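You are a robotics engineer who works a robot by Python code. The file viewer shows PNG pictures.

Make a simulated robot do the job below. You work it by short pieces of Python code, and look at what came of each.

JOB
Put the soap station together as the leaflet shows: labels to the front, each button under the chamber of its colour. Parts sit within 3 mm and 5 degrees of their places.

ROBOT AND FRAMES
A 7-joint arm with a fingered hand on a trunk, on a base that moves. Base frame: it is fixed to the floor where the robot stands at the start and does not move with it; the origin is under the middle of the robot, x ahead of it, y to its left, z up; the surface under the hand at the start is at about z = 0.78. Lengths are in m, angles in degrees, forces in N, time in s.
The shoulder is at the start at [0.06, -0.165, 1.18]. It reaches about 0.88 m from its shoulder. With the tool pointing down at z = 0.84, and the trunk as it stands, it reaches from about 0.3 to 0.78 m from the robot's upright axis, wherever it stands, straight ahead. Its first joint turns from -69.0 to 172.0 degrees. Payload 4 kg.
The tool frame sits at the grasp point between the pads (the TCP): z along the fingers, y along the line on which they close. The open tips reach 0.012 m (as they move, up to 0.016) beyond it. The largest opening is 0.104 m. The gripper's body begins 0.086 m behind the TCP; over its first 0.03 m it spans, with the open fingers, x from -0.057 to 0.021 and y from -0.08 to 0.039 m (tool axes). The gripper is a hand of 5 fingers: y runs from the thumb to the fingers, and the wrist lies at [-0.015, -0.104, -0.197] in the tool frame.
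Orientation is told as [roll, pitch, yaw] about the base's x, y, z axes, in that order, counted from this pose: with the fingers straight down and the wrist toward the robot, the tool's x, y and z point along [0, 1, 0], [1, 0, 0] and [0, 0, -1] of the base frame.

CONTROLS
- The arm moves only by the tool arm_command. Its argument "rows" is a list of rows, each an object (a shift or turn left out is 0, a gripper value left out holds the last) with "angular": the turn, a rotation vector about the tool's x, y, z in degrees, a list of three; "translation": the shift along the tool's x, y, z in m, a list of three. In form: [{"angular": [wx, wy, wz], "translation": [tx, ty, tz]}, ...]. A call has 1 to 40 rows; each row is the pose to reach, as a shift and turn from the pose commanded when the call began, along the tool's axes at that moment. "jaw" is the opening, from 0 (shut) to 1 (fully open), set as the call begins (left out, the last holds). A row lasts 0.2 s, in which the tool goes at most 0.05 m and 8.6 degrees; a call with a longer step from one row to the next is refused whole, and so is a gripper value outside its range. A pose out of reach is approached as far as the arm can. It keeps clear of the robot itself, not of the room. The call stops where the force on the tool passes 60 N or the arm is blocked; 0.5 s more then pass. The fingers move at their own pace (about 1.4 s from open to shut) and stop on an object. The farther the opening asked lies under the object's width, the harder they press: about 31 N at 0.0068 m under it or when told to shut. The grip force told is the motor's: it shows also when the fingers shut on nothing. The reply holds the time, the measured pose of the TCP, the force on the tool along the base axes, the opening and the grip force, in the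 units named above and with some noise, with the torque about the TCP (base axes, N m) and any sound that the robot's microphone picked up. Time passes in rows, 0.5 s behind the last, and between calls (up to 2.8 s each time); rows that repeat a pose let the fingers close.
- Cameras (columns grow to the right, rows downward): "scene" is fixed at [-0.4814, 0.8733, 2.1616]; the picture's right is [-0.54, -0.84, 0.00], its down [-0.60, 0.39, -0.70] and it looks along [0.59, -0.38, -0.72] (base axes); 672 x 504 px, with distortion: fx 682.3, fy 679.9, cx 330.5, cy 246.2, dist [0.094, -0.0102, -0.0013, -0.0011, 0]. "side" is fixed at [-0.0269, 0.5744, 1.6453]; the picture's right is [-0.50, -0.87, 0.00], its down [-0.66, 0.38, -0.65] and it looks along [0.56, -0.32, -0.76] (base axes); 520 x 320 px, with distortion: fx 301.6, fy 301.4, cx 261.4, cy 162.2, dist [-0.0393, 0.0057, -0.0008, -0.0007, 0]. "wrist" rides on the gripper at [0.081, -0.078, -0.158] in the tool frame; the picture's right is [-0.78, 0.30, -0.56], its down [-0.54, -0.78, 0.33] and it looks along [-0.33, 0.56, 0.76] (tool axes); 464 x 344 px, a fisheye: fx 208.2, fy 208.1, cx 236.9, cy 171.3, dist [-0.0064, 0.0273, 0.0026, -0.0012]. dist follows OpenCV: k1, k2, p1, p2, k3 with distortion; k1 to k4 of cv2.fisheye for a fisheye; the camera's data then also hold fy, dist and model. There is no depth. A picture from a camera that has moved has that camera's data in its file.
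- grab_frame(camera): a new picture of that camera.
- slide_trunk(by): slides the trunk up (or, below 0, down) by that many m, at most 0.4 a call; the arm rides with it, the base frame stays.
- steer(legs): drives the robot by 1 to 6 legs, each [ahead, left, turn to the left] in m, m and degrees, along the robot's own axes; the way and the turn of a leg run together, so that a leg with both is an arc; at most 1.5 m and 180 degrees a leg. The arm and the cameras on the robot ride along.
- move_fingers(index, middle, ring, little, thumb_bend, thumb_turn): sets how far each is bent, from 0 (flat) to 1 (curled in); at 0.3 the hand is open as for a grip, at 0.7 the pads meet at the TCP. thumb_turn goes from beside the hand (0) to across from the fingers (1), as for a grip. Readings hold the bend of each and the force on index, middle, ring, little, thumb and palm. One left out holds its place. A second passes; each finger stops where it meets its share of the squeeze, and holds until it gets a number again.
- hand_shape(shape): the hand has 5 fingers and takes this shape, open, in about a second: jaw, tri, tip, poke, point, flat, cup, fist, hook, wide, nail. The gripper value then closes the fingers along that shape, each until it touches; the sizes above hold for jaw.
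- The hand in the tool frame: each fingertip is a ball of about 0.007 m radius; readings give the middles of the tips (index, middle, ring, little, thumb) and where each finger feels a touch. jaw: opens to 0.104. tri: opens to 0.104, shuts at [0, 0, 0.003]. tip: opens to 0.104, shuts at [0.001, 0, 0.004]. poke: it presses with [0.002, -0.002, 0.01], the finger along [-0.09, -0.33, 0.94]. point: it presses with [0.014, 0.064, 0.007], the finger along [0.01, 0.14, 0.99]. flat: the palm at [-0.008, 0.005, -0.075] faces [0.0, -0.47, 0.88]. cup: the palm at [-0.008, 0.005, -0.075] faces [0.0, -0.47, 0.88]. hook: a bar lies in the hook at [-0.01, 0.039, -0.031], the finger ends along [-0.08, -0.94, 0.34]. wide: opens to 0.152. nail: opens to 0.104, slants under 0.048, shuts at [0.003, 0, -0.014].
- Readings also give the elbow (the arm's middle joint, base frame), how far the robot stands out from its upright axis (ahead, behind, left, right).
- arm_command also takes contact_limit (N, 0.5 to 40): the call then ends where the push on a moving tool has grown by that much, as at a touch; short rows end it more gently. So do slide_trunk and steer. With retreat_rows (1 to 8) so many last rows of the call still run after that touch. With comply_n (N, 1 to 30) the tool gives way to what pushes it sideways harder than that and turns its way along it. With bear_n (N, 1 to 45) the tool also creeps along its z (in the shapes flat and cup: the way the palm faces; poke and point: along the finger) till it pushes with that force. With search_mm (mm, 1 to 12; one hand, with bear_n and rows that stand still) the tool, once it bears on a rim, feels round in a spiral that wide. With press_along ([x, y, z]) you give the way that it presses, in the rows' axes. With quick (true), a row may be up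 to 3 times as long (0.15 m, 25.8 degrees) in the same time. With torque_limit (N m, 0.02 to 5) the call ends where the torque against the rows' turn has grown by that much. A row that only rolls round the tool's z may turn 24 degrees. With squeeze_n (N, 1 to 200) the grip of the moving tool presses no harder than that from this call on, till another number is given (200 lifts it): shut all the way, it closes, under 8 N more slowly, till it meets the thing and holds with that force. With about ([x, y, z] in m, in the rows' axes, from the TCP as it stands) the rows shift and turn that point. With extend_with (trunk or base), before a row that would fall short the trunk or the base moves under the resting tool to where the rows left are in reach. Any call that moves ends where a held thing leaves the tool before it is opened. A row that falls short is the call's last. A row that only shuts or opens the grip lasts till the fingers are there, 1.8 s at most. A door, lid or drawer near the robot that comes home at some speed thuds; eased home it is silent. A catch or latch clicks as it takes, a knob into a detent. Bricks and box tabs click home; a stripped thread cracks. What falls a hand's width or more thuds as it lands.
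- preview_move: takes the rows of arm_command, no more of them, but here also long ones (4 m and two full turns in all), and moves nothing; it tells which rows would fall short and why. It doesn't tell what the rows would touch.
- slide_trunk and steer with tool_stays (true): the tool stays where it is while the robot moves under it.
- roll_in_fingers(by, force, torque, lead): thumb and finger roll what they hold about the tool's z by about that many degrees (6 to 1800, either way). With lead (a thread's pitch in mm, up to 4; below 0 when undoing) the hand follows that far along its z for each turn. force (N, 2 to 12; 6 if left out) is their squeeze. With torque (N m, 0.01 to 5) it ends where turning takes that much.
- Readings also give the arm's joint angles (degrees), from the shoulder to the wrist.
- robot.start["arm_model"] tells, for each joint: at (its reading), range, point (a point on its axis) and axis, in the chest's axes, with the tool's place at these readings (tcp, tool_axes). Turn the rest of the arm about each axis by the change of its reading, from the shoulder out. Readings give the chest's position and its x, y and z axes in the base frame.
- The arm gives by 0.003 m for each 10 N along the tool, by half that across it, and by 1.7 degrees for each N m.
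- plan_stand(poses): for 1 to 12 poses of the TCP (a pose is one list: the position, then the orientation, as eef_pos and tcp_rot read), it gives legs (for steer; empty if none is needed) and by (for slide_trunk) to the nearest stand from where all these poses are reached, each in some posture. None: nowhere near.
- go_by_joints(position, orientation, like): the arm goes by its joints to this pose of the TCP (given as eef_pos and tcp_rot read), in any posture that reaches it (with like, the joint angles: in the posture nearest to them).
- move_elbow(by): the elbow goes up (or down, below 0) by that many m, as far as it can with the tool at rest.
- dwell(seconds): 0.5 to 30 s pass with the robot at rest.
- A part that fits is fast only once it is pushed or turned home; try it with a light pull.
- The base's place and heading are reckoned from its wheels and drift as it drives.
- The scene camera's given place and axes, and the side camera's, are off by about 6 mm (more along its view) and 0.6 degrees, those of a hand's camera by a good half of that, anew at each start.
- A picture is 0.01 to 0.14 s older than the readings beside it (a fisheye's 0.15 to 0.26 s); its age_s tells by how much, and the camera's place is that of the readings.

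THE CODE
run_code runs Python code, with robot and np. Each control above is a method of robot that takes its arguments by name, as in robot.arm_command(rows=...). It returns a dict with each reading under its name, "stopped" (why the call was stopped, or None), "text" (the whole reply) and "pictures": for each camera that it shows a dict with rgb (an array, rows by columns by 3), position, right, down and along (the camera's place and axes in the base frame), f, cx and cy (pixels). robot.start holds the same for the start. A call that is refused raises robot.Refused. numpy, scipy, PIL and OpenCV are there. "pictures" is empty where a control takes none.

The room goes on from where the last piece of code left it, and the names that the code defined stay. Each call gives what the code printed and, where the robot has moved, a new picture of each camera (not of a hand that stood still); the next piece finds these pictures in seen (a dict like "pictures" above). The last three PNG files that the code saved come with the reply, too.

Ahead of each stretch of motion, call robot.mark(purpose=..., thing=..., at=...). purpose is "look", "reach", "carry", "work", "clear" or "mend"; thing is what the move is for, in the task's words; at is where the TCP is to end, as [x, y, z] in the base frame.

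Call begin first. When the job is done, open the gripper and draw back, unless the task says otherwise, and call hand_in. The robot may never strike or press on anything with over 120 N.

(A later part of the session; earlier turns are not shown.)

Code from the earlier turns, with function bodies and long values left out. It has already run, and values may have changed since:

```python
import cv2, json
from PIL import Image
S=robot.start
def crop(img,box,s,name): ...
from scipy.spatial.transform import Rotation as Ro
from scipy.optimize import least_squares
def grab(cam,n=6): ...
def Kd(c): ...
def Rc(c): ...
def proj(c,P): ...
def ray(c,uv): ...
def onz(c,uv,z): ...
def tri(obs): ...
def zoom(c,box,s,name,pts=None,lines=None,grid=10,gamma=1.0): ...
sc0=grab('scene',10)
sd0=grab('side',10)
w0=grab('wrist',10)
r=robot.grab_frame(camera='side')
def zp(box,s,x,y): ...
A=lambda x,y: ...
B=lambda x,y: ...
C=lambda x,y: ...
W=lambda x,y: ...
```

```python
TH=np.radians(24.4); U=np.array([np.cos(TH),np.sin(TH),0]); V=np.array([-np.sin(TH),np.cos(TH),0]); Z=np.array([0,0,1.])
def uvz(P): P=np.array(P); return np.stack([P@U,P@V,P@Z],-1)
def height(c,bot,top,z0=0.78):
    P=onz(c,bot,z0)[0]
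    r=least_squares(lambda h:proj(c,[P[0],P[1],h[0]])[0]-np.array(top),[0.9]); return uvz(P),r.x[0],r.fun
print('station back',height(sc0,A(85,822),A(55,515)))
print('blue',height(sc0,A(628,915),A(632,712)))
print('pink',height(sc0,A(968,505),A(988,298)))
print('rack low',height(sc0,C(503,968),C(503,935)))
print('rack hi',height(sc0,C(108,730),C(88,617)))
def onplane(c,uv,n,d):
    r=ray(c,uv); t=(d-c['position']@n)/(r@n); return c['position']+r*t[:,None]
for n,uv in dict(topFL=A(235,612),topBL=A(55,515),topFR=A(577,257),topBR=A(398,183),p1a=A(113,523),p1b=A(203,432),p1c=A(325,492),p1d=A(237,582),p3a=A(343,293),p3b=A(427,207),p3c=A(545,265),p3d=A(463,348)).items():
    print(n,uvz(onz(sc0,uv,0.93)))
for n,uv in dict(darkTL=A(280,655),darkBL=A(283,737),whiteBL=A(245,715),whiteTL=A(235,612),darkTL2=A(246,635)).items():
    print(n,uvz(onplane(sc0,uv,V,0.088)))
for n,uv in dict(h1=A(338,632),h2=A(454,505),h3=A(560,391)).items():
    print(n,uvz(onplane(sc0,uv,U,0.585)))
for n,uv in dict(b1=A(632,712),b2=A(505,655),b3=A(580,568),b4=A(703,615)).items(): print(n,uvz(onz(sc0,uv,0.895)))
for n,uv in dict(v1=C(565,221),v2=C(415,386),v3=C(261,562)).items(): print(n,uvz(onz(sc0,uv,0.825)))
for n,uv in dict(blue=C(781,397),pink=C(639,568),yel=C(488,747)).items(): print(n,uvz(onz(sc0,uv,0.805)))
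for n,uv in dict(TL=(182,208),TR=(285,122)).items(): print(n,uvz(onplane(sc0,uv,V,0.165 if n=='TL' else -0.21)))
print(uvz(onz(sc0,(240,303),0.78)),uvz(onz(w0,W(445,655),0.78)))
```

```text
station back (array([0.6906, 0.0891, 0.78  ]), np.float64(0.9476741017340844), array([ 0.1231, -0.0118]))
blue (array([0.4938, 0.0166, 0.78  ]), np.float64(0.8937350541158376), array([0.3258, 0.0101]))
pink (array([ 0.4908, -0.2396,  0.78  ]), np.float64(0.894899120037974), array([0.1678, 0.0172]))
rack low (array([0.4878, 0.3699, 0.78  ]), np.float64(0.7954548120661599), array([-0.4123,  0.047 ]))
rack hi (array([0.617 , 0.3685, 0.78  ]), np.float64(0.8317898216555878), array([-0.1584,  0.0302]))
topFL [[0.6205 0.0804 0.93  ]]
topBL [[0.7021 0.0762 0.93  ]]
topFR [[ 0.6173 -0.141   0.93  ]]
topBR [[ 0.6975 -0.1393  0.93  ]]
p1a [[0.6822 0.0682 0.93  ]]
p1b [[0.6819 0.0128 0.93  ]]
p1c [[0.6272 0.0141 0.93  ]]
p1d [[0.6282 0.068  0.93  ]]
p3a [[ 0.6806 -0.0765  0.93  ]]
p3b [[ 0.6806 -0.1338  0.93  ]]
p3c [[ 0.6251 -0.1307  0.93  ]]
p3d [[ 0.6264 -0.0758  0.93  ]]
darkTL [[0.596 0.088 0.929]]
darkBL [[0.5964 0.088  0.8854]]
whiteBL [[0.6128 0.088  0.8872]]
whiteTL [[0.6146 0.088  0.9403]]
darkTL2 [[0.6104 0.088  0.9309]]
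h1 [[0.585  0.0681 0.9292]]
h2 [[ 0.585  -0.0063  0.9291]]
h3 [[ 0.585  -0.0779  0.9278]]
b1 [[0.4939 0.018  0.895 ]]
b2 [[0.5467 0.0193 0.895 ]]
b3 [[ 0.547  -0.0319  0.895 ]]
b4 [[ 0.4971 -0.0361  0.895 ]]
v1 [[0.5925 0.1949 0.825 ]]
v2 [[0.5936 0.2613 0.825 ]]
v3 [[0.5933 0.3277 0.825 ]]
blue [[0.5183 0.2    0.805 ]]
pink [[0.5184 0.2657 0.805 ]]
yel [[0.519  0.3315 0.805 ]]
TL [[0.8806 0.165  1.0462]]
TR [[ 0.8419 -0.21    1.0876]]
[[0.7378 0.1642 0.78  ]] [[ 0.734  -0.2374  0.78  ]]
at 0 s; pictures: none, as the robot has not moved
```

```python
AM=S['arm_model']; q0=np.array(AM['at']); AX=np.array(AM['axis']); AX/=np.linalg.norm(AX,axis=1)[:,None]; PT=np.array(AM['point']); RNG=np.array(AM['range'])
def orth(R):
    u,s,vt=np.linalg.svd(R); return u@vt
TA=orth(np.array(AM['tool_axes']).T); TP=np.array(AM['tcp'])
def rod(a,t):
    K=np.array([[0,-a[2],a[1]],[a[2],0,-a[0]],[-a[1],a[0],0]]); return np.eye(3)+np.sin(t)*K+(1-np.cos(t))*K@K
def fk(q,full=False):
    R=np.eye(3);t=np.zeros(3);pts=[];axs=[]
    for i in range(7):
        pts.append(R@PT[i]+t); axs.append(R@AX[i])
        Ri=rod(AX[i],np.radians(q[i]-q0[i])); t=t+R@(PT[i]-Ri@PT[i]); R=R@Ri
    return (R@TP+t,R@TA,np.array(pts),np.array(axs)) if full else (R@TP+t,R@TA)
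R0=np.array([[0,1,0],[1,0,0],[0,0,-1.]]).T
def rpy2R(rpy): return Ro.from_euler('xyz',rpy,degrees=True).as_matrix()@R0
def R2rpy(R): return Ro.from_matrix(R@R0.T).as_euler('xyz',degrees=True)
def Rz(d): return Ro.from_euler('z',d,degrees=True).as_matrix()
def Rt(psi=0,beta=0,gam=0):
    # table-frame tool orientation: down, yaw psi, then tilt beta about tool y (camera side down), gam about tool x
    return Rz(psi)@R0@Ro.from_euler('y',-beta,degrees=True).as_matrix()@Ro.from_euler('x',gam,degrees=True).as_matrix()
print(Rt(0,30).T@np.array([0,0,-1.]), Rt(-90,-60))
def ik(p,R,qi,it=60,w=0.3):
    q=np.array(qi,float); mid=RNG.mean(1); half=(RNG[:,1]-RNG[:,0])/2
    for k in range(it):
        pp,RR,pts,axs=fk(q,True)
        e=np.r_[p-pp,0.3*Ro.from_matrix(R@RR.T).as_rotvec()]
        J=np.vstack([np.cross(axs,pp-pts).T,0.3*axs.T])
        Ji=J.T@np.linalg.inv(J@J.T+1e-4*np.eye(6))
        g=-w*((q-mid)/half)**5 if k<it-10 else np.zeros(7)
        dq=Ji@e+(np.eye(7)-Ji@J)@g
        m=np.abs(dq).max()
        if m>0.25: dq*=0.25/m
        q=np.clip(q+np.degrees(dq),RNG[:,0],RNG[:,1])
    pp,RR=fk(q); return q,np.linalg.norm(np.r_[p-pp,0.3*Ro.from_matrix(R@RR.T).as_rotvec()])
keys={'valve1':((0.593,0.19,0.845),Rt(20)),'valve3':((0.593,0.33,0.845),Rt(20)),'pock1':((0.645,0.055,0.94),Rt(0)),'pock3':((0.645,-0.087,0.94),Rt(0)),
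'btnY':((0.518,0.33,0.80),Rt(0,30)),'btnB':((0.518,0.2,0.80),Rt(0,30)),
'ins1':((0.585,0.058,0.912),Rt(-90,-60)),'ins3':((0.585,-0.085,0.912),Rt(-90,-60)),
'ins1b':((0.585,0.058,0.912),Rt(90,60)),'ins3b':((0.585,-0.085,0.912),Rt(90,60)),
'blue-90':((0.52,-0.008,0.87),Rt(-90)),'blue0':((0.52,-0.008,0.87),Rt(0)),'bl90':((0.645,0.055,1.05),Rt(90)),'yel90':((0.656,-0.232,0.87),Rt(90)),'y-90':((0.645,-0.016,1.05),Rt(-90)),'pink':((0.498,-0.264,0.87),Rt(45)),
'lid3':((0.841,-0.303,0.80),Rt(30)),'lid2':((0.683,-0.371,0.80),Rt(20)),'lidtop':((0.645,0.055,1.09),Rt(0))}
for st in [(0.05,0.135,1.18),(0.05,0.25,1.18),(0.1,0.2,1.25)]:
    print(st)
    for k,(p,R) in keys.items():
        q,e=ik(np.array(p)-np.array(st),R,q0)
        mg=np.minimum(q-RNG[:,0],RNG[:,1]-q)
        print('  %-8s'%k,np.round(q),'err %.4f'%e,'margin %.0f'%mg.min(),'elbow',fk(q,True)[2][3]+st)
```

```text
[0.5   0.    0.866] [[ 0.5    0.     0.866]
 [ 0.    -1.     0.   ]
 [ 0.866  0.    -0.5  ]]
(0.05, 0.135, 1.18)
  valve1   [ 58.  25. -75. 101.  33. -72.  54.] err 0.0000 margin 43 elbow [ 0.378  -0.1555  1.0202]
  valve3   [ 64.   4. -82.  84.  32. -74.  62.] err 0.0000 margin 27 elbow [ 0.4143 -0.0287  1.0348]
  pock1    [ 74.  40. -77. 103.  46. -77.  64.] err 0.0000 margin 38 elbow [ 0.3707 -0.2309  1.1131]
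  pock3    [ 64.  57. -63. 103.  52. -70.  45.] err 0.0000 margin 41 elbow [ 0.2919 -0.301   1.1   ]
  btnY     [  64.  -19.  -99.   66.   28. -105.   76.] err 0.0000 margin 4 elbow [0.3883 0.1018 1.0391]
  btnB     [  76.    1. -111.   93.   40. -102.   90.] err 0.0000 margin 13 elbow [ 0.4351 -0.0133  1.0922]
  ins1     [  6.  -7. -30. 113. -63. -86. 124.] err 0.0000 margin 16 elbow [0.1587 0.025  0.848 ]
  ins3     [  1.   1. -10. 122. -46. -75. 114.] err 0.0000 margin 22 elbow [ 0.1319 -0.0329  0.8409]
  ins1b    [ 44.  59. -67. 123.  23. -27. -28.] err 0.0000 margin 21 elbow [ 0.2424 -0.3109  1.0507]
  ins3b    [  83.   79. -112.  115.   34.    2.  -30.] err 0.0000 margin 29 elbow [ 0.1875 -0.3573  1.1642]
  blue-90  [  93.   30. -114.  105.   77. -103.  166.] err 0.0000 margin 6 elbow [ 0.4087 -0.1835  1.1901]
  blue0    [ 50.  58. -67. 127.  33. -77.  68.] err 0.0000 margin 17 elbow [ 0.263  -0.305   1.0615]
  bl90     [ 83.  35. -66.  72. 108. -85. -52.] err 0.0000 margin 30 elbow [ 0.3955 -0.2051  1.1548]
  yel90    [  71.   38.  -54.   24.   98.  -97. -107.] err 0.0000 margin 18 elbow [ 0.373  -0.2235  1.1011]
  y-90     [ 115.   21. -119.   77.   93. -105.  137.] err 0.0000 margin 10 elbow [ 0.4047 -0.1315  1.3074]
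  pink     [ 22.  88. -40.  96. 117. -46. -54.] err 0.0000 margin 47 elbow [ 0.1299 -0.3663  1.1646]
  lid3     [ 65.  31. -42.  20.  82. -56. -61.] err 0.0982 margin 18 elbow [ 0.3823 -0.1925  1.0688]
  lid2     [ 54.  45. -30.  28.  81. -60. -58.] err 0.0000 margin 26 elbow [ 0.3175 -0.2608  1.0511]
  lidtop   [101.  40. -86. 101.  68. -81.  62.] err 0.0000 margin 34 elbow [ 0.3748 -0.2294  1.2347]
(0.05, 0.25, 1.18)
  valve1   [ 52.  42. -66. 108.  38. -67.  43.] err 0.0000 margin 36 elbow [ 0.3207 -0.125   1.0234]
  valve3   [ 59.  22. -76.  99.  33. -73.  56.] err 0.0000 margin 42 elbow [ 0.3877 -0.0194  1.0215]
  pock1    [ 66.  54. -66. 104.  50. -72.  49.] err 0.0000 margin 40 elbow [ 0.3063 -0.1759  1.101 ]
  pock3    [ 55.  65. -52.  95.  61. -63.  27.] err 0.0000 margin 49 elbow [ 0.2423 -0.2145  1.1032]
  btnY     [  76.   -2. -111.   91.   41. -103.   89.] err 0.0000 margin 12 elbow [0.4336 0.1158 1.09  ]
  btnB     [  68.   23. -103.  109.   26. -104.   81.] err 0.0000 margin 11 elbow [ 0.4036 -0.0247  1.0582]
  ins1     [  1.  -0. -14. 121. -50. -77. 116.] err 0.0000 margin 23 elbow [0.1357 0.0927 0.8412]
  ins3     [ -0.   8.   8. 121. -28. -67. 106.] err 0.0000 margin 23 elbow [0.1255 0.0358 0.8445]
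  ins1b    [ 51.  77. -76. 117.  58.  -7. -57.] err 0.0000 margin 27 elbow [ 0.1854 -0.2384  1.1242]
  ins3b    [  -4.   47.   15.  102.   97.  -57. -122.] err 0.0000 margin 42 elbow [ 0.1098 -0.1657  0.9534]
  blue-90  [  86.   50. -105.  109.   63. -106.  151.] err 0.0000 margin 9 elbow [ 0.3378 -0.161   1.1596]
  blue0    [ 35.  74. -51. 124.  42. -60.  54.] err 0.0000 margin 20 elbow [ 0.178  -0.2355  1.1022]
  bl90     [ 84.  44. -67.  66. 113. -91. -65.] err 0.0000 margin 24 elbow [ 0.3628 -0.1355  1.1636]
  yel90    [  73.   42.  -44.   16.   84. -104. -118.] err 0.0542 margin 11 elbow [ 0.3599 -0.1311  1.12  ]
  y-90     [ 113.   36. -115.   81.   81. -106.  127.] err 0.0000 margin 9 elbow [ 0.372  -0.0982  1.2842]
  pink     [  9.  80. -16.  72. 118. -65. -71.] err 0.0000 margin 46 elbow [ 0.1359 -0.246   1.1212]
  lid3     [ 63.  39. -37.  21.  83. -53. -67.] err 0.1352 margin 19 elbow [ 0.3563 -0.1161  1.0715]
  lid2     [ 60.  47. -31.  16.  85. -65. -71.] err 0.0748 margin 14 elbow [ 0.3213 -0.1553  1.0778]
  lidtop   [ 94.  54. -78. 101.  69. -79.  47.] err 0.0000 margin 36 elbow [ 0.3197 -0.1765  1.2027]
(0.1, 0.2, 1.25)
  valve1   [ 41.  35. -68. 109.  23. -68.  50.] err 0.0000 margin 35 elbow [ 0.3504 -0.1434  1.0374]
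  valve3   [ 48.  14. -77.  97.  18. -74.  59.] err 0.0000 margin 37 elbow [ 0.4068 -0.0263  1.0288]
  pock1    [ 55.  51. -67. 112.  37. -73.  60.] err 0.0000 margin 32 elbow [ 0.3472 -0.2156  1.1271]
  pock3    [ 43.  67. -52. 107.  49. -59.  41.] err 0.0000 margin 37 elbow [ 0.2667 -0.2683  1.1507]
  btnY     [  42.   -7.  -88.   80.   -0. -110.   69.] err 0.0000 margin 5 elbow [0.3803 0.0975 1.0008]
  btnB     [  25.   12.  -69.  102.  -19. -107.   50.] err 0.0000 margin 8 elbow [ 0.304  -0.0142  0.948 ]
  ins1     [-10.  -1. -23. 118. -62. -74. 131.] err 0.0000 margin 22 elbow [0.1178 0.0527 0.9124]
  ins3     [-14.   3.   1. 122. -42. -58. 119.] err 0.0000 margin 22 elbow [0.0967 0.0178 0.9158]
  ins1b    [ 24.  69. -61. 121.  -3. -12. -10.] err 0.0000 margin 23 elbow [ 0.2224 -0.2737  1.1305]
  ins3b    [ 16.  84. -54. 109.  19.  15. -26.] err 0.0000 margin 35 elbow [ 0.1816 -0.2986  1.2059]
  blue-90  [  68.   45.  -97.  113.   55. -111.  161.] err 0.0000 margin 4 elbow [ 0.3907 -0.1899  1.1549]
  blue0    [ 24.  69. -55. 129.  22. -62.  67.] err 0.0000 margin 15 elbow [ 0.2242 -0.2728  1.129 ]
  bl90     [ 71.  48. -62.  86. 107. -82. -56.] err 0.0000 margin 33 elbow [ 0.3865 -0.2035  1.1823]
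  yel90    [  67.   37.  -46.    7.   89.  -97. -125.] err 0.0010 margin 5 elbow [ 0.421  -0.1545  1.1563]
  y-90     [ 108.   36. -117.   95.   82. -104.  144.] err 0.0000 margin 11 elbow [ 0.4301 -0.1473  1.3323]
  pink     [ 27.  91. -61.  86. 139. -41. -82.] err 0.0000 margin 25 elbow [ 0.1712 -0.3021  1.2438]
  lid3     [ 65.  30. -37.   2.  88. -58. -81.] err 0.1219 margin 0 elbow [ 0.4365 -0.1195  1.1378]
  lid2     [ 58.  42. -26.   2.  88. -59. -84.] err 0.0246 margin 0 elbow [ 0.3858 -0.1836  1.1311]
  lidtop   [ 86.  55. -79. 116.  59. -80.  62.] err 0.0000 margin 28 elbow [ 0.3695 -0.2274  1.2421]
at 0 s; pictures: none, as the robot has not moved
```

```python
keys={'valve1':((0.593,0.19,0.845),Rt(0)),'valve3':((0.593,0.33,0.845),Rt(0)),'pock1':((0.645,0.055,0.94),Rt(0)),'pock3':((0.645,-0.087,0.94),Rt(0)),
'btnY':((0.518,0.33,0.80),Rt(20,-20)),'btnB':((0.518,0.2,0.80),Rt(20,-20)),
'ins1b':((0.585,0.058,0.912),Rt(90,70)),'ins3b':((0.585,-0.085,0.912),Rt(90,70)),'pre3b':((0.52,-0.085,0.94),Rt(90,70)),
'blue-90':((0.52,-0.008,0.87),Rt(-90)),'blue0':((0.52,-0.008,0.87),Rt(0)),'bl90':((0.645,0.055,1.05),Rt(90)),'yel90':((0.656,-0.232,0.87),Rt(90)),'pink':((0.498,-0.264,0.87),Rt(45)),
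'lid3':((0.841,-0.303,0.80),Rt(0)),'lid2':((0.683,-0.371,0.80),Rt(20)),'lid1':((0.511,-0.108,0.80),Rt(20)),'lidtop':((0.645,0.055,1.09),Rt(0))}
for st in [(0.08,0.1,1.18),(0.1,0.12,1.15),(0.1,0.08,1.1)]:
    print(st)
    for k,(p,R) in keys.items():
        q,e=ik(np.array(p)-np.array(st),R,q0)
        mg=np.minimum(q-RNG[:,0],RNG[:,1]-q)
        print('  %-8s'%k,np.round(q),'err %.4f'%e,'margin %.0f'%mg.min(),'elbow',fk(q,True)[2][3]+st)
print(Rt(90,70), Rt(90,70)@np.array([np.sin(np.radians(-20)),0,np.cos(np.radians(-20))]))
print(uvz(onz(sc0,[(420,465),(500,425),(425,480)],0.25)),onz(sc0,[(420,465),(500,425),(440,477)],0.25))
```

```text
(0.08, 0.1, 1.18)
  valve1   [ 66.  17. -87. 102.  30. -87.  85.] err 0.0000 margin 28 elbow [ 0.4387 -0.1417  1.0455]
  valve3   [ 68.  -7. -89.  79.  31. -87.  87.] err 0.0000 margin 16 elbow [ 0.4472 -0.0027  1.0545]
  pock1    [ 78.  38. -83. 108.  46. -80.  72.] err 0.0000 margin 35 elbow [ 0.4123 -0.2536  1.1246]
  pock3    [ 65.  57. -67. 111.  49. -73.  53.] err 0.0000 margin 33 elbow [ 0.3238 -0.3359  1.1043]
  btnY     [ 44.   8. -75.  98.  21. -66.  69.] err 0.0000 margin 31 elbow [ 0.3747 -0.0918  0.939 ]
  btnB     [ 36.  28. -66. 113.  26. -63.  60.] err 0.0000 margin 31 elbow [ 0.327  -0.2064  0.938 ]
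  ins1b    [ 36.  56. -69. 128. -10. -31. -10.] err 0.0000 margin 16 elbow [ 0.2647 -0.3336  1.0202]
  ins3b    [ 12.  76. -42. 123. -25.  -5.  10.] err 0.0000 margin 21 elbow [ 0.1718 -0.388   1.0889]
  pre3b    [ 20.  90. -59. 135. -66. -16.  54.] err 0.0000 margin 9 elbow [ 0.1516 -0.402   1.1706]
  blue-90  [  95.   25. -116.  109.   83. -102.  172.] err 0.0093 margin 0 elbow [ 0.4513 -0.1902  1.2004]
  blue0    [ 53.  54. -74. 132.  29. -83.  76.] err 0.0000 margin 12 elbow [ 0.3123 -0.3264  1.0576]
  bl90     [ 82.  35. -66.  81. 107. -82. -45.] err 0.0000 margin 33 elbow [ 0.4235 -0.2425  1.1496]
  yel90    [ 63.  49. -57.  52. 106. -90. -93.] err 0.0000 margin 25 elbow [ 0.3523 -0.3067  1.0831]
  pink     [ 32.  93. -55. 106. 116. -38. -49.] err 0.0000 margin 38 elbow [ 0.144  -0.4022  1.191 ]
  lid3     [ 67.  28. -53.  16.  73. -43. -22.] err 0.0233 margin 14 elbow [ 0.4246 -0.2073  1.0719]
  lid2     [ 41.  54. -33.  54.  85. -55. -42.] err 0.0000 margin 52 elbow [ 0.2843 -0.3321  1.0351]
  lid1     [ 24.  71. -53. 123.  37. -47.  40.] err 0.0000 margin 21 elbow [ 0.1987 -0.3791  1.0731]
  lidtop   [104.  37. -90. 106.  69. -82.  70.] err 0.0000 margin 33 elbow [ 0.4104 -0.251   1.2526]
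(0.1, 0.12, 1.15)
  valve1   [ 73.  21. -91. 110.  36. -88.  91.] err 0.0000 margin 27 elbow [ 0.4675 -0.1446  1.0574]
  valve3   [ 76.  -3. -94.  89.  39. -89.  94.] err 0.0000 margin 20 elbow [ 0.4841 -0.0047  1.0655]
  pock1    [ 83.  42. -84. 114.  51. -81.  73.] err 0.0000 margin 30 elbow [ 0.4194 -0.2565  1.1228]
  pock3    [ 68.  62. -66. 115.  54. -75.  52.] err 0.0000 margin 29 elbow [ 0.323  -0.3336  1.0941]
  btnY     [ 46.  12. -76. 107.  22. -71.  72.] err 0.0000 margin 35 elbow [ 0.4016 -0.0939  0.9199]
  btnB     [ 38.  33. -66. 121.  28. -66.  63.] err 0.0000 margin 23 elbow [ 0.3468 -0.2116  0.9247]
  ins1b    [ 36.  62. -66. 134.  -6. -31. -11.] err 0.0000 margin 10 elbow [ 0.2668 -0.3349  1.0164]
  ins3b    [ -5.  84. -25. 127. -61.  -5.  51.] err 0.0000 margin 17 elbow [ 0.1708 -0.379   1.1036]
  pre3b    [ 41.  99. -77. 139. -81. -15.  72.] err 0.0000 margin 5 elbow [ 0.1373 -0.3806  1.1805]
  blue-90  [ 102.   28. -120.  116.   87. -101.  172.] err 0.0168 margin 0 elbow [ 0.4587 -0.1882  1.2074]
  blue0    [ 57.  60. -74. 138.  34. -84.  76.] err 0.0000 margin 6 elbow [ 0.3159 -0.3275  1.0556]
  bl90     [ 85.  39. -66.  85. 110. -84. -43.] err 0.0000 margin 31 elbow [ 0.4305 -0.2436  1.136 ]
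  yel90    [ 64.  54. -58.  57. 109. -91. -91.] err 0.0000 margin 24 elbow [ 0.3517 -0.309   1.0697]
  pink     [ 50.  99. -70. 108. 120. -42. -53.] err 0.0000 margin 36 elbow [ 0.1355 -0.3808  1.1775]
  lid3     [ 70.  29. -41.  12.  65. -47. -29.] err 0.0000 margin 10 elbow [ 0.4485 -0.1932  1.0623]
  lid2     [ 39.  60. -31.  58.  87. -57. -41.] err 0.0000 margin 56 elbow [ 0.2834 -0.3301  1.0209]
  lid1     [ 23.  80. -51. 128.  41. -44.  40.] err 0.0000 margin 16 elbow [ 0.1983 -0.3737  1.0862]
  lidtop   [109.  41. -90. 109.  74. -83.  69.] err 0.0000 margin 32 elbow [ 0.4106 -0.2495  1.2416]
(0.1, 0.08, 1.1)
  valve1   [ 87.  14. -97. 107.  48. -87.  97.] err 0.0000 margin 28 elbow [ 0.4908 -0.1433  1.0804]
  valve3   [ 85. -10. -95.  83.  49. -88.  96.] err 0.0000 margin 13 elbow [ 0.4868 -0.0042  1.0724]
  pock1    [ 96.  36. -90. 112.  59. -82.  78.] err 0.0000 margin 32 elbow [ 0.4421 -0.265   1.1299]
  pock3    [ 84.  58. -76. 115.  60. -79.  58.] err 0.0000 margin 29 elbow [ 0.3549 -0.3583  1.0858]
  btnY     [ 58.   6. -81. 105.  29. -74.  81.] err 0.0000 margin 29 elbow [ 0.4464 -0.0978  0.9225]
  btnB     [ 51.  27. -73. 121.  32. -72.  72.] err 0.0000 margin 23 elbow [ 0.4021 -0.222   0.9108]
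  ins1b    [ 47.  56. -68. 138.   5. -44. -16.] err 0.0000 margin 6 elbow [ 0.3127 -0.3521  0.9643]
  ins3b    [ 33.  84. -55. 135.   1. -12.  -4.] err 0.0000 margin 9 elbow [ 0.193  -0.4188  1.0665]
  pre3b    [ 41.  98. -66. 144. -25. -14.  24.] err 0.0326 margin 0 elbow [ 0.1442 -0.4212  1.128 ]
  blue-90  [ 119.   16. -128.  114.  104.  -90.  172.] err 0.0096 margin 0 elbow [ 0.4513 -0.1599  1.252 ]
  blue0    [ 81.  53. -88. 139.  45. -88.  87.] err 0.0000 margin 5 elbow [ 0.3749 -0.341   1.0676]
  bl90     [ 91.  33. -66.  82. 112. -85. -38.] err 0.0000 margin 30 elbow [ 0.4501 -0.2536  1.1168]
  yel90    [ 70.  56. -61.  66. 112. -91. -81.] err 0.0000 margin 24 elbow [ 0.3522 -0.3537  1.0391]
  pink     [ 51. 100. -62. 115. 115. -46. -40.] err 0.0000 margin 29 elbow [ 0.1297 -0.4196  1.1355]
  lid3     [ 66.  37. -48.  39.  61. -55.  -6.] err 0.0000 margin 37 elbow [ 0.419  -0.2737  0.9994]
  lid2     [ 42.  65. -37.  71.  86. -58. -28.] err 0.0000 margin 57 elbow [ 0.2714 -0.3852  0.9966]
  lid1     [ 32.  76. -51. 135.  45. -57.  43.] err 0.0000 margin 9 elbow [ 0.2196 -0.4081  1.0256]
  lidtop   [117.  33. -91. 103.  80. -85.  70.] err 0.0000 margin 30 elbow [ 0.4192 -0.2521  1.2345]
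[[-0.342   0.      0.9397]
 [ 0.      1.     -0.    ]
 [-0.9397  0.     -0.342 ]] [ 1. -0. -0.]
[[ 0.2179  0.0463  0.25  ]
 [ 0.0721 -0.2054  0.25  ]
 [ 0.1847  0.0793  0.25  ]] [[ 0.1793  0.1322  0.25  ]
 [ 0.1505 -0.1572  0.25  ]
 [ 0.1192  0.106   0.25  ]]
at 0 s; pictures: none, as the robot has not moved
```

```python
TB=np.array([U,V,Z]).T   # table -> base
def b_(p): return TB@np.array(p,float)
LOG=[]; VIEWS=[]
def note(r):
    global last
    last=r; LOG.append(r); return r
def show(r):
    print('t',r['time_s'],'uvz',uvz(r['eef_pos']),'rot',r['tcp_rot'],'F',np.round(uvz(r['ft_force']),1),'T',r['ft_torque'],'gap',r['finger_gap'],'grip',r['grip_force'],'stop',r['stopped'])
    print('  q',r['joint angles'],'ff',r['finger forces'],'bend',r['bend'])
    extra=[l for l in r['text'].split('\n') if not any(l.startswith(k) for k in ['time_s','eef_pos','tcp_rot','ft_','finger','grip_force','shape','bend','joint angles','elbow','trunk travel','robot x','stands out','chest'])]
    if extra: print('  ',' | '.join(extra))
def mark(purpose,thing,p): robot.mark(purpose=purpose,thing=thing,at=[float(round(x,4)) for x in b_(p)])
goal=b_((0.07,0.07,0))[:2]-np.array([0.0029,-0.0012]); th=np.radians(24.3)
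leg=Rz(-24.3/2-0.1)[:2,:2]@goal*(th/2)/np.sin(th/2); print(leg)
mark('reach','valve',(0.593,0.19,0.845))
r=note(robot.steer(legs=[[float(leg[0]),float(leg[1]),24.3]])); print(r['text'])
```

```text
[0.0515 0.0856]
time_s: 2.1
eef_pos: [0.7015, 0.1929, 1.0931]
tcp_rot: [0.2, 0.1, 24.5]
ft_force: [0.0, 0.3, -0.6]
ft_torque: [-0.01, 0.01, 0.0]
finger_gap: 0.1036
grip_force: 0.0
shape: jaw
bend: [0.3, 0.3, 0.3, 0.3, 0.3, 0.97]
finger forces: [0.0, 0.0, 0.1, 0.0, 0.0, 0.0]
fingertips: [[0.0057, 0.0583, 0.0029], [-0.0101, 0.0584, 0.0042], [-0.028, 0.0585, -0.0001], [-0.0428, 0.0573, -0.0189], [0.0004, -0.0591, 0.0022]]
joint angles: [76.3, 39.4, -48.8, 89.5, 53.2, -92.5, 35.2]
elbow: [0.4839, -0.1067, 1.1267]
trunk travel left (down, up): [-0.675, 0.235]
robot x, y, heading: [0.032, 0.0895, 24.4]
stands out: [0.727, 0.24, 0.24, 0.453]
chest position: [0.0359, 0.0916, 1.1795]
chest axes: [[0.9107, 0.4131, -0.0032], [-0.4131, 0.9107, 0.0024], [0.0039, -0.0009, 1.0]]
at 2 s; pictures: scene, wrist, side
```

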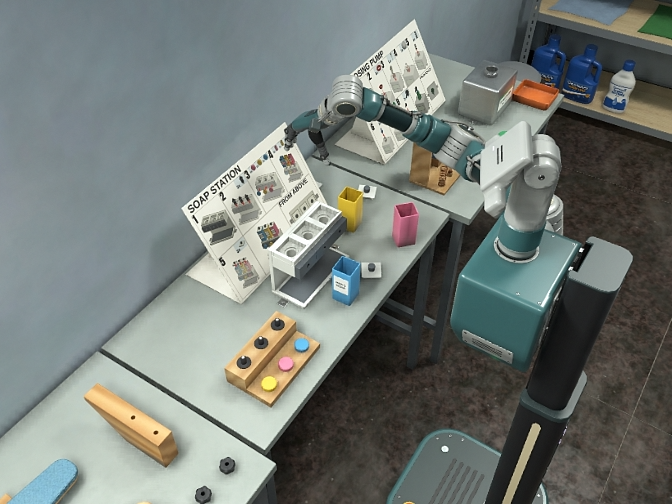

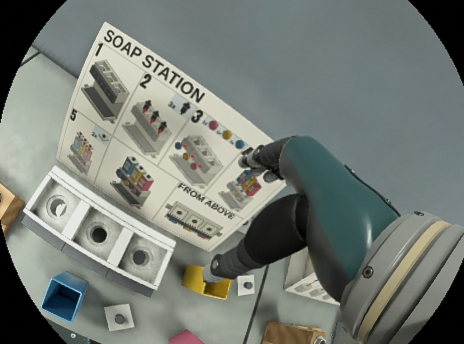

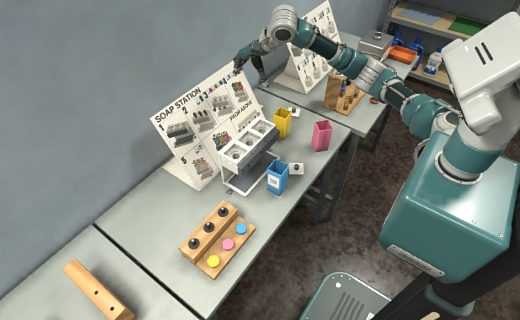

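```python
w1=grab('wrist',12); sc1=grab('scene',6); sd1=grab('side',6)
def rect(c,center,ex,ey,w,h,res,name=None,interp=cv2.INTER_CUBIC,ticks=None,gamma=1):
    # orthographic re-projection on a plane (table frame): image right=ex, image up=ey
    nx,ny=int(w/res),int(h/res)
    gx,gy=np.meshgrid((np.arange(nx)-nx/2)*res,-(np.arange(ny)-ny/2)*res)
    P=np.array(center)[None]+gx.reshape(-1,1)*np.array(ex)[None]+gy.reshape(-1,1)*np.array(ey)[None]
    uv=proj(c,P@TB.T).astype(np.float32)
    im=cv2.remap(c['rgb'],uv[:,0].reshape(ny,nx),uv[:,1].reshape(ny,nx),interp)
    if gamma!=1: im=(255*(im/255.)**gamma).astype(np.uint8)
    if ticks:
        cx=np.dot(center,ex); cy=np.dot(center,ey); sx=np.sign(np.sum(ex)); sy=np.sign(np.sum(ey))
        for t in np.arange(np.ceil((cx-w/2)/ticks),np.floor((cx+w/2)/ticks)+1)*ticks:
            a=int(round((t-cx)/res+nx/2)); cv2.line(im,(a,0),(a,10),(255,0,0),1); cv2.putText(im,'%d'%round(t*1000*sx),(a-12,22),0,0.38,(255,0,0),1)
        for t in np.arange(np.ceil((cy-h/2)/ticks),np.floor((cy+h/2)/ticks)+1)*ticks:
            a=int(round(-(t-cy)/res+ny/2)); cv2.line(im,(0,a),(10,a),(255,0,0),1); cv2.putText(im,'%d'%round(t*1000*sy),(12,a+4),0,0.38,(255,0,0),1)
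    if name: Image.fromarray(im).save(name)
    return im
def top(c,u,v,z,w,h,res,name=None,ticks=0.01,gamma=1): return rect(c,(u,v,z),(0,-1,0),(1,0,0),w,h,res,name,ticks=ticks,gamma=gamma)
e=np.array([0.125,0,0.29]); e/=np.linalg.norm(e)
rect(w1,np.array([0.736,-0.035,0.78])+e*0.16,(0,-1,0),e,0.44,0.36,0.0003,'a.png')
top(w1,0.645,-0.015,0.945,0.28,0.16,0.00022,'b.png')
zoom(w1,(0,140,260,344),5,'c.png',grid=20)
```

```text
at 2 s; pictures: a.png, b.png, c.png
```

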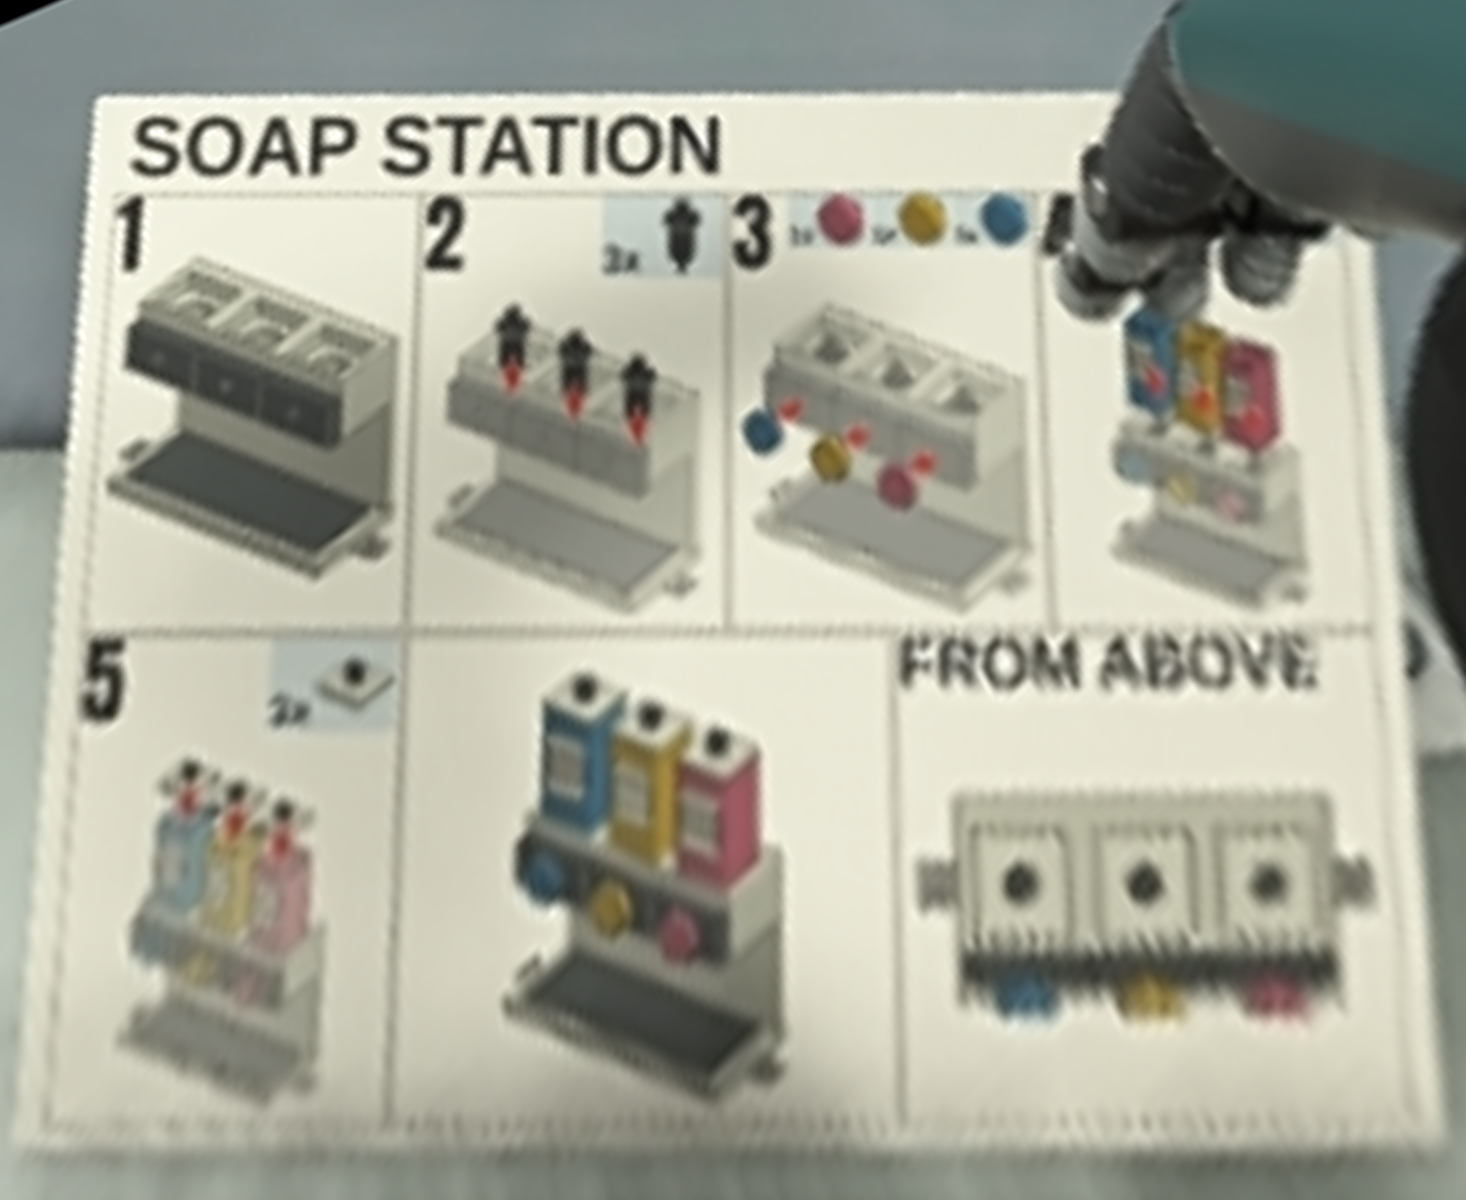

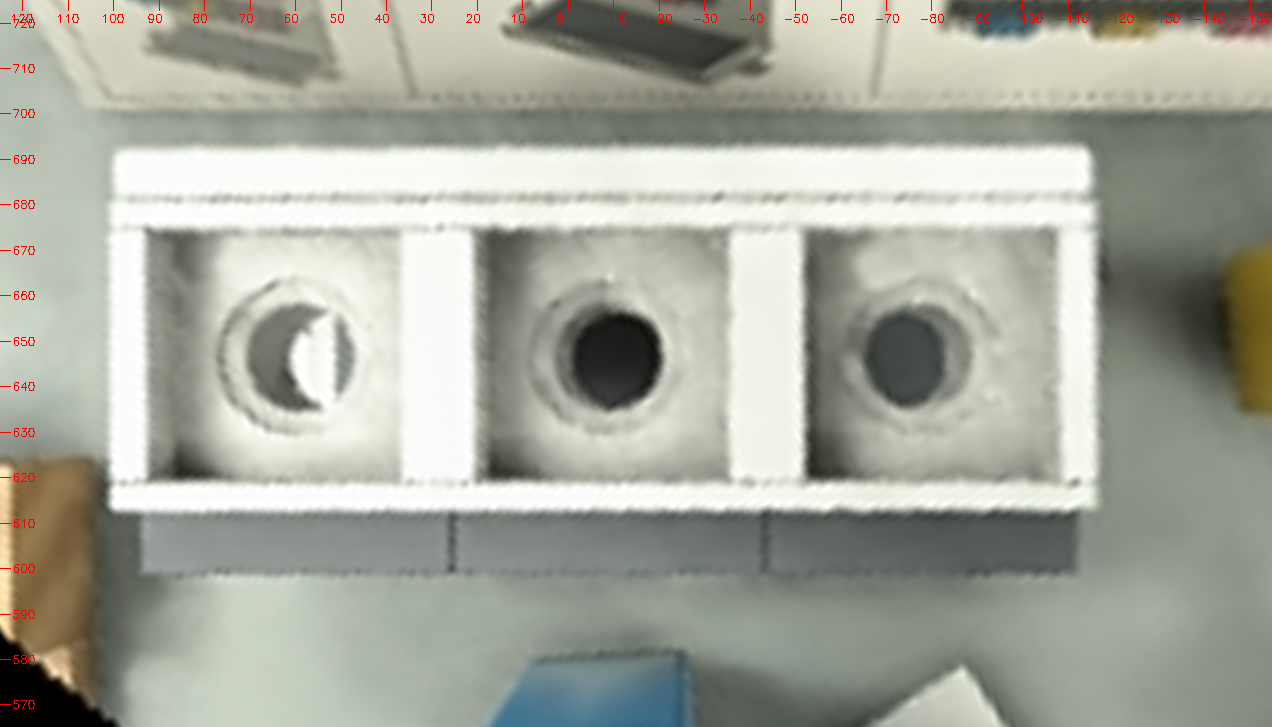

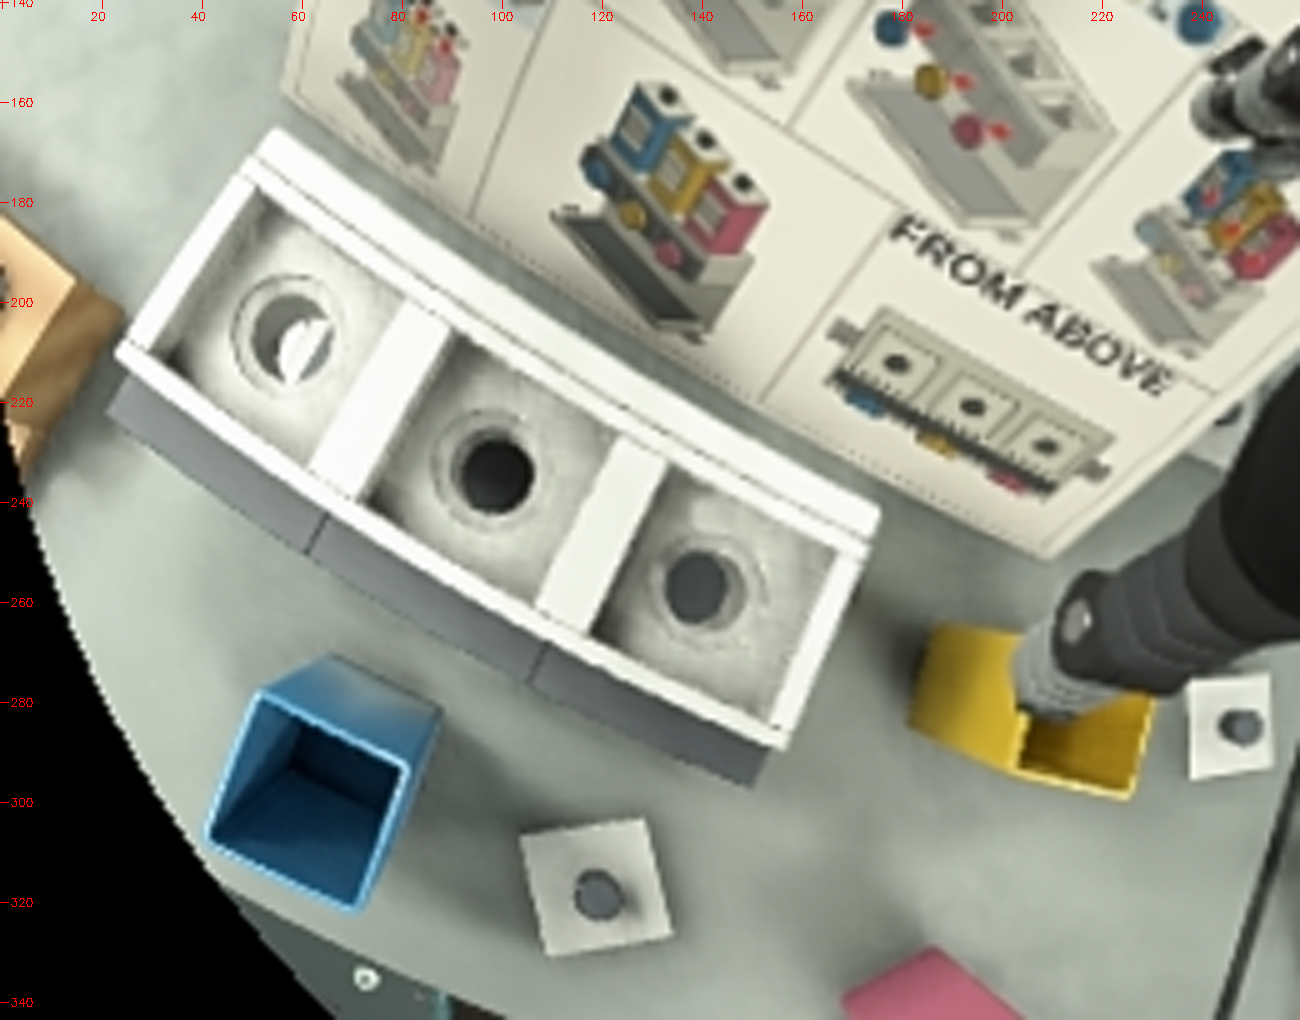

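```python
from scipy.spatial.transform import Slerp
from scipy.ndimage import gaussian_filter1d
def pose(r=None):
    r=r or last
    return uvz(r['eef_pos']), TB.T@rpy2R(r['tcp_rot'])
def plan(wps,p0=None,Rs=None,vmax=0.04,wmax=7.0,blend=0.35,ramp=2.0):
    if p0 is None: p0,Rs=pose()
    Ps=[np.array(p0,float)];Rr=[Rs]
    for w in wps:
        Ps.append(np.array(w[0],float)); Rr.append(Rr[-1] if len(w)<2 or w[1] is None else w[1])
    L=[0]
    for i in range(1,len(Ps)):
        vm=wps[i-1][2] if len(wps[i-1])>2 else vmax
        L.append(L[-1]+max(np.linalg.norm(Ps[i]-Ps[i-1])/vm,np.degrees(Ro.from_matrix(Rr[i-1].T@Rr[i]).magnitude())/wmax,1e-3))
    L=np.array(L); T=L[-1]; s=np.linspace(0,T,801)
    P=np.stack([np.interp(s,L,np.array(Ps)[:,k]) for k in range(3)],1)
    Q=Slerp(L,Ro.from_matrix(np.array(Rr)))(s).as_quat()
    for i in range(1,len(Q)):
        if Q[i]@Q[i-1]<0: Q[i]=-Q[i]
    X=np.c_[P,Q]
    if len(wps)>1 and blend>0:
        sg=min(blend/T*800,150); n=int(4*sg)+1
        Xp=np.vstack([2*X[0]-X[n:0:-1],X,2*X[-1]-X[-2:-n-2:-1]]); X=gaussian_filter1d(Xp,sg,axis=0)[n:-n]
    N=int(np.ceil(T+min(ramp,max(T,0.5)))); rp=min(ramp,N/2)
    t=np.linspace(0,N,2001); vv=np.minimum(1,np.minimum(t,N-t)/rp); cs=np.cumsum(vv); cs=cs/cs[-1]*T
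    sk=np.interp(np.arange(1,N+1),t,cs)
    out=[]
    for x in sk:
        y=np.array([np.interp(x,s,X[:,k]) for k in range(7)]); out.append((y[:3],Ro.from_quat(y[3:]).as_matrix()))
    out[-1]=(Ps[-1],Rr[-1])
    return out
def torows(path,p0=None,Rs=None):
    if p0 is None: p0,Rs=pose()
    return [{'translation':[float(x) for x in Rs.T@(p-p0)],'angular':[float(x) for x in Ro.from_matrix(Rs.T@R).as_rotvec(degrees=True)]} for p,R in path]
def go(wps,hold=0,pk={},**kw):
    path=plan(wps,**pk); path+= [path[-1]]*hold
    r=note(robot.arm_command(rows=torows(path),**kw)); show(r); return r
def prev(wps,**pk):
    r=robot.preview_move(rows=torows(plan(wps,**pk))); print(r['text'])
mark('reach','valve',(0.593,0.2,0.845))
r=note(robot.hand_shape(shape='tip')); show(r); print(r['fingertips'])
w2=grab('wrist',6); sc2=grab('scene',6); sd2=grab('side',6)
zoom(w2,(150,90,464,344),4,'a.png',grid=20,pts=proj(w2,np.array(r['eef_pos'])+np.array(r['fingertips'])@rpy2R(r['tcp_rot']).T),gamma=0.7)
zoom(sc2,(270,60,400,180),8,'b.png',pts=proj(sc2,np.array(r['eef_pos'])+np.array(r['fingertips'])@rpy2R(r['tcp_rot']).T),gamma=0.7)
zoom(sd2,(220,0,320,100),9,'c.png',pts=proj(sd2,np.array(r['eef_pos'])+np.array(r['fingertips'])@rpy2R(r['tcp_rot']).T),gamma=0.7)
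```

```text
t 3.0 uvz [ 0.7184 -0.1145  1.0933] rot [0.2, 0.1, 24.5] F [-0.5 -0.6  0.1] T [-0.01, 0.01, -0.04] gap 0.1032 grip 0.1 stop None
  q [76.3, 39.4, -48.8, 89.6, 53.2, -92.5, 35.2] ff [0.0, 0.1, 0.1, 0.0, 0.0, 0.1] bend [0.31, 0.92, 0.94, 0.93, 0.3, 0.97]
[[-0.0002, 0.058, 0.0038], [-0.0087, -0.0035, -0.0458], [-0.0256, -0.0069, -0.0527], [-0.0365, -0.0093, -0.0565], [0.0004, -0.0591, 0.0022]]
at 3 s; pictures: scene, wrist, side, a.png, b.png, c.png
```

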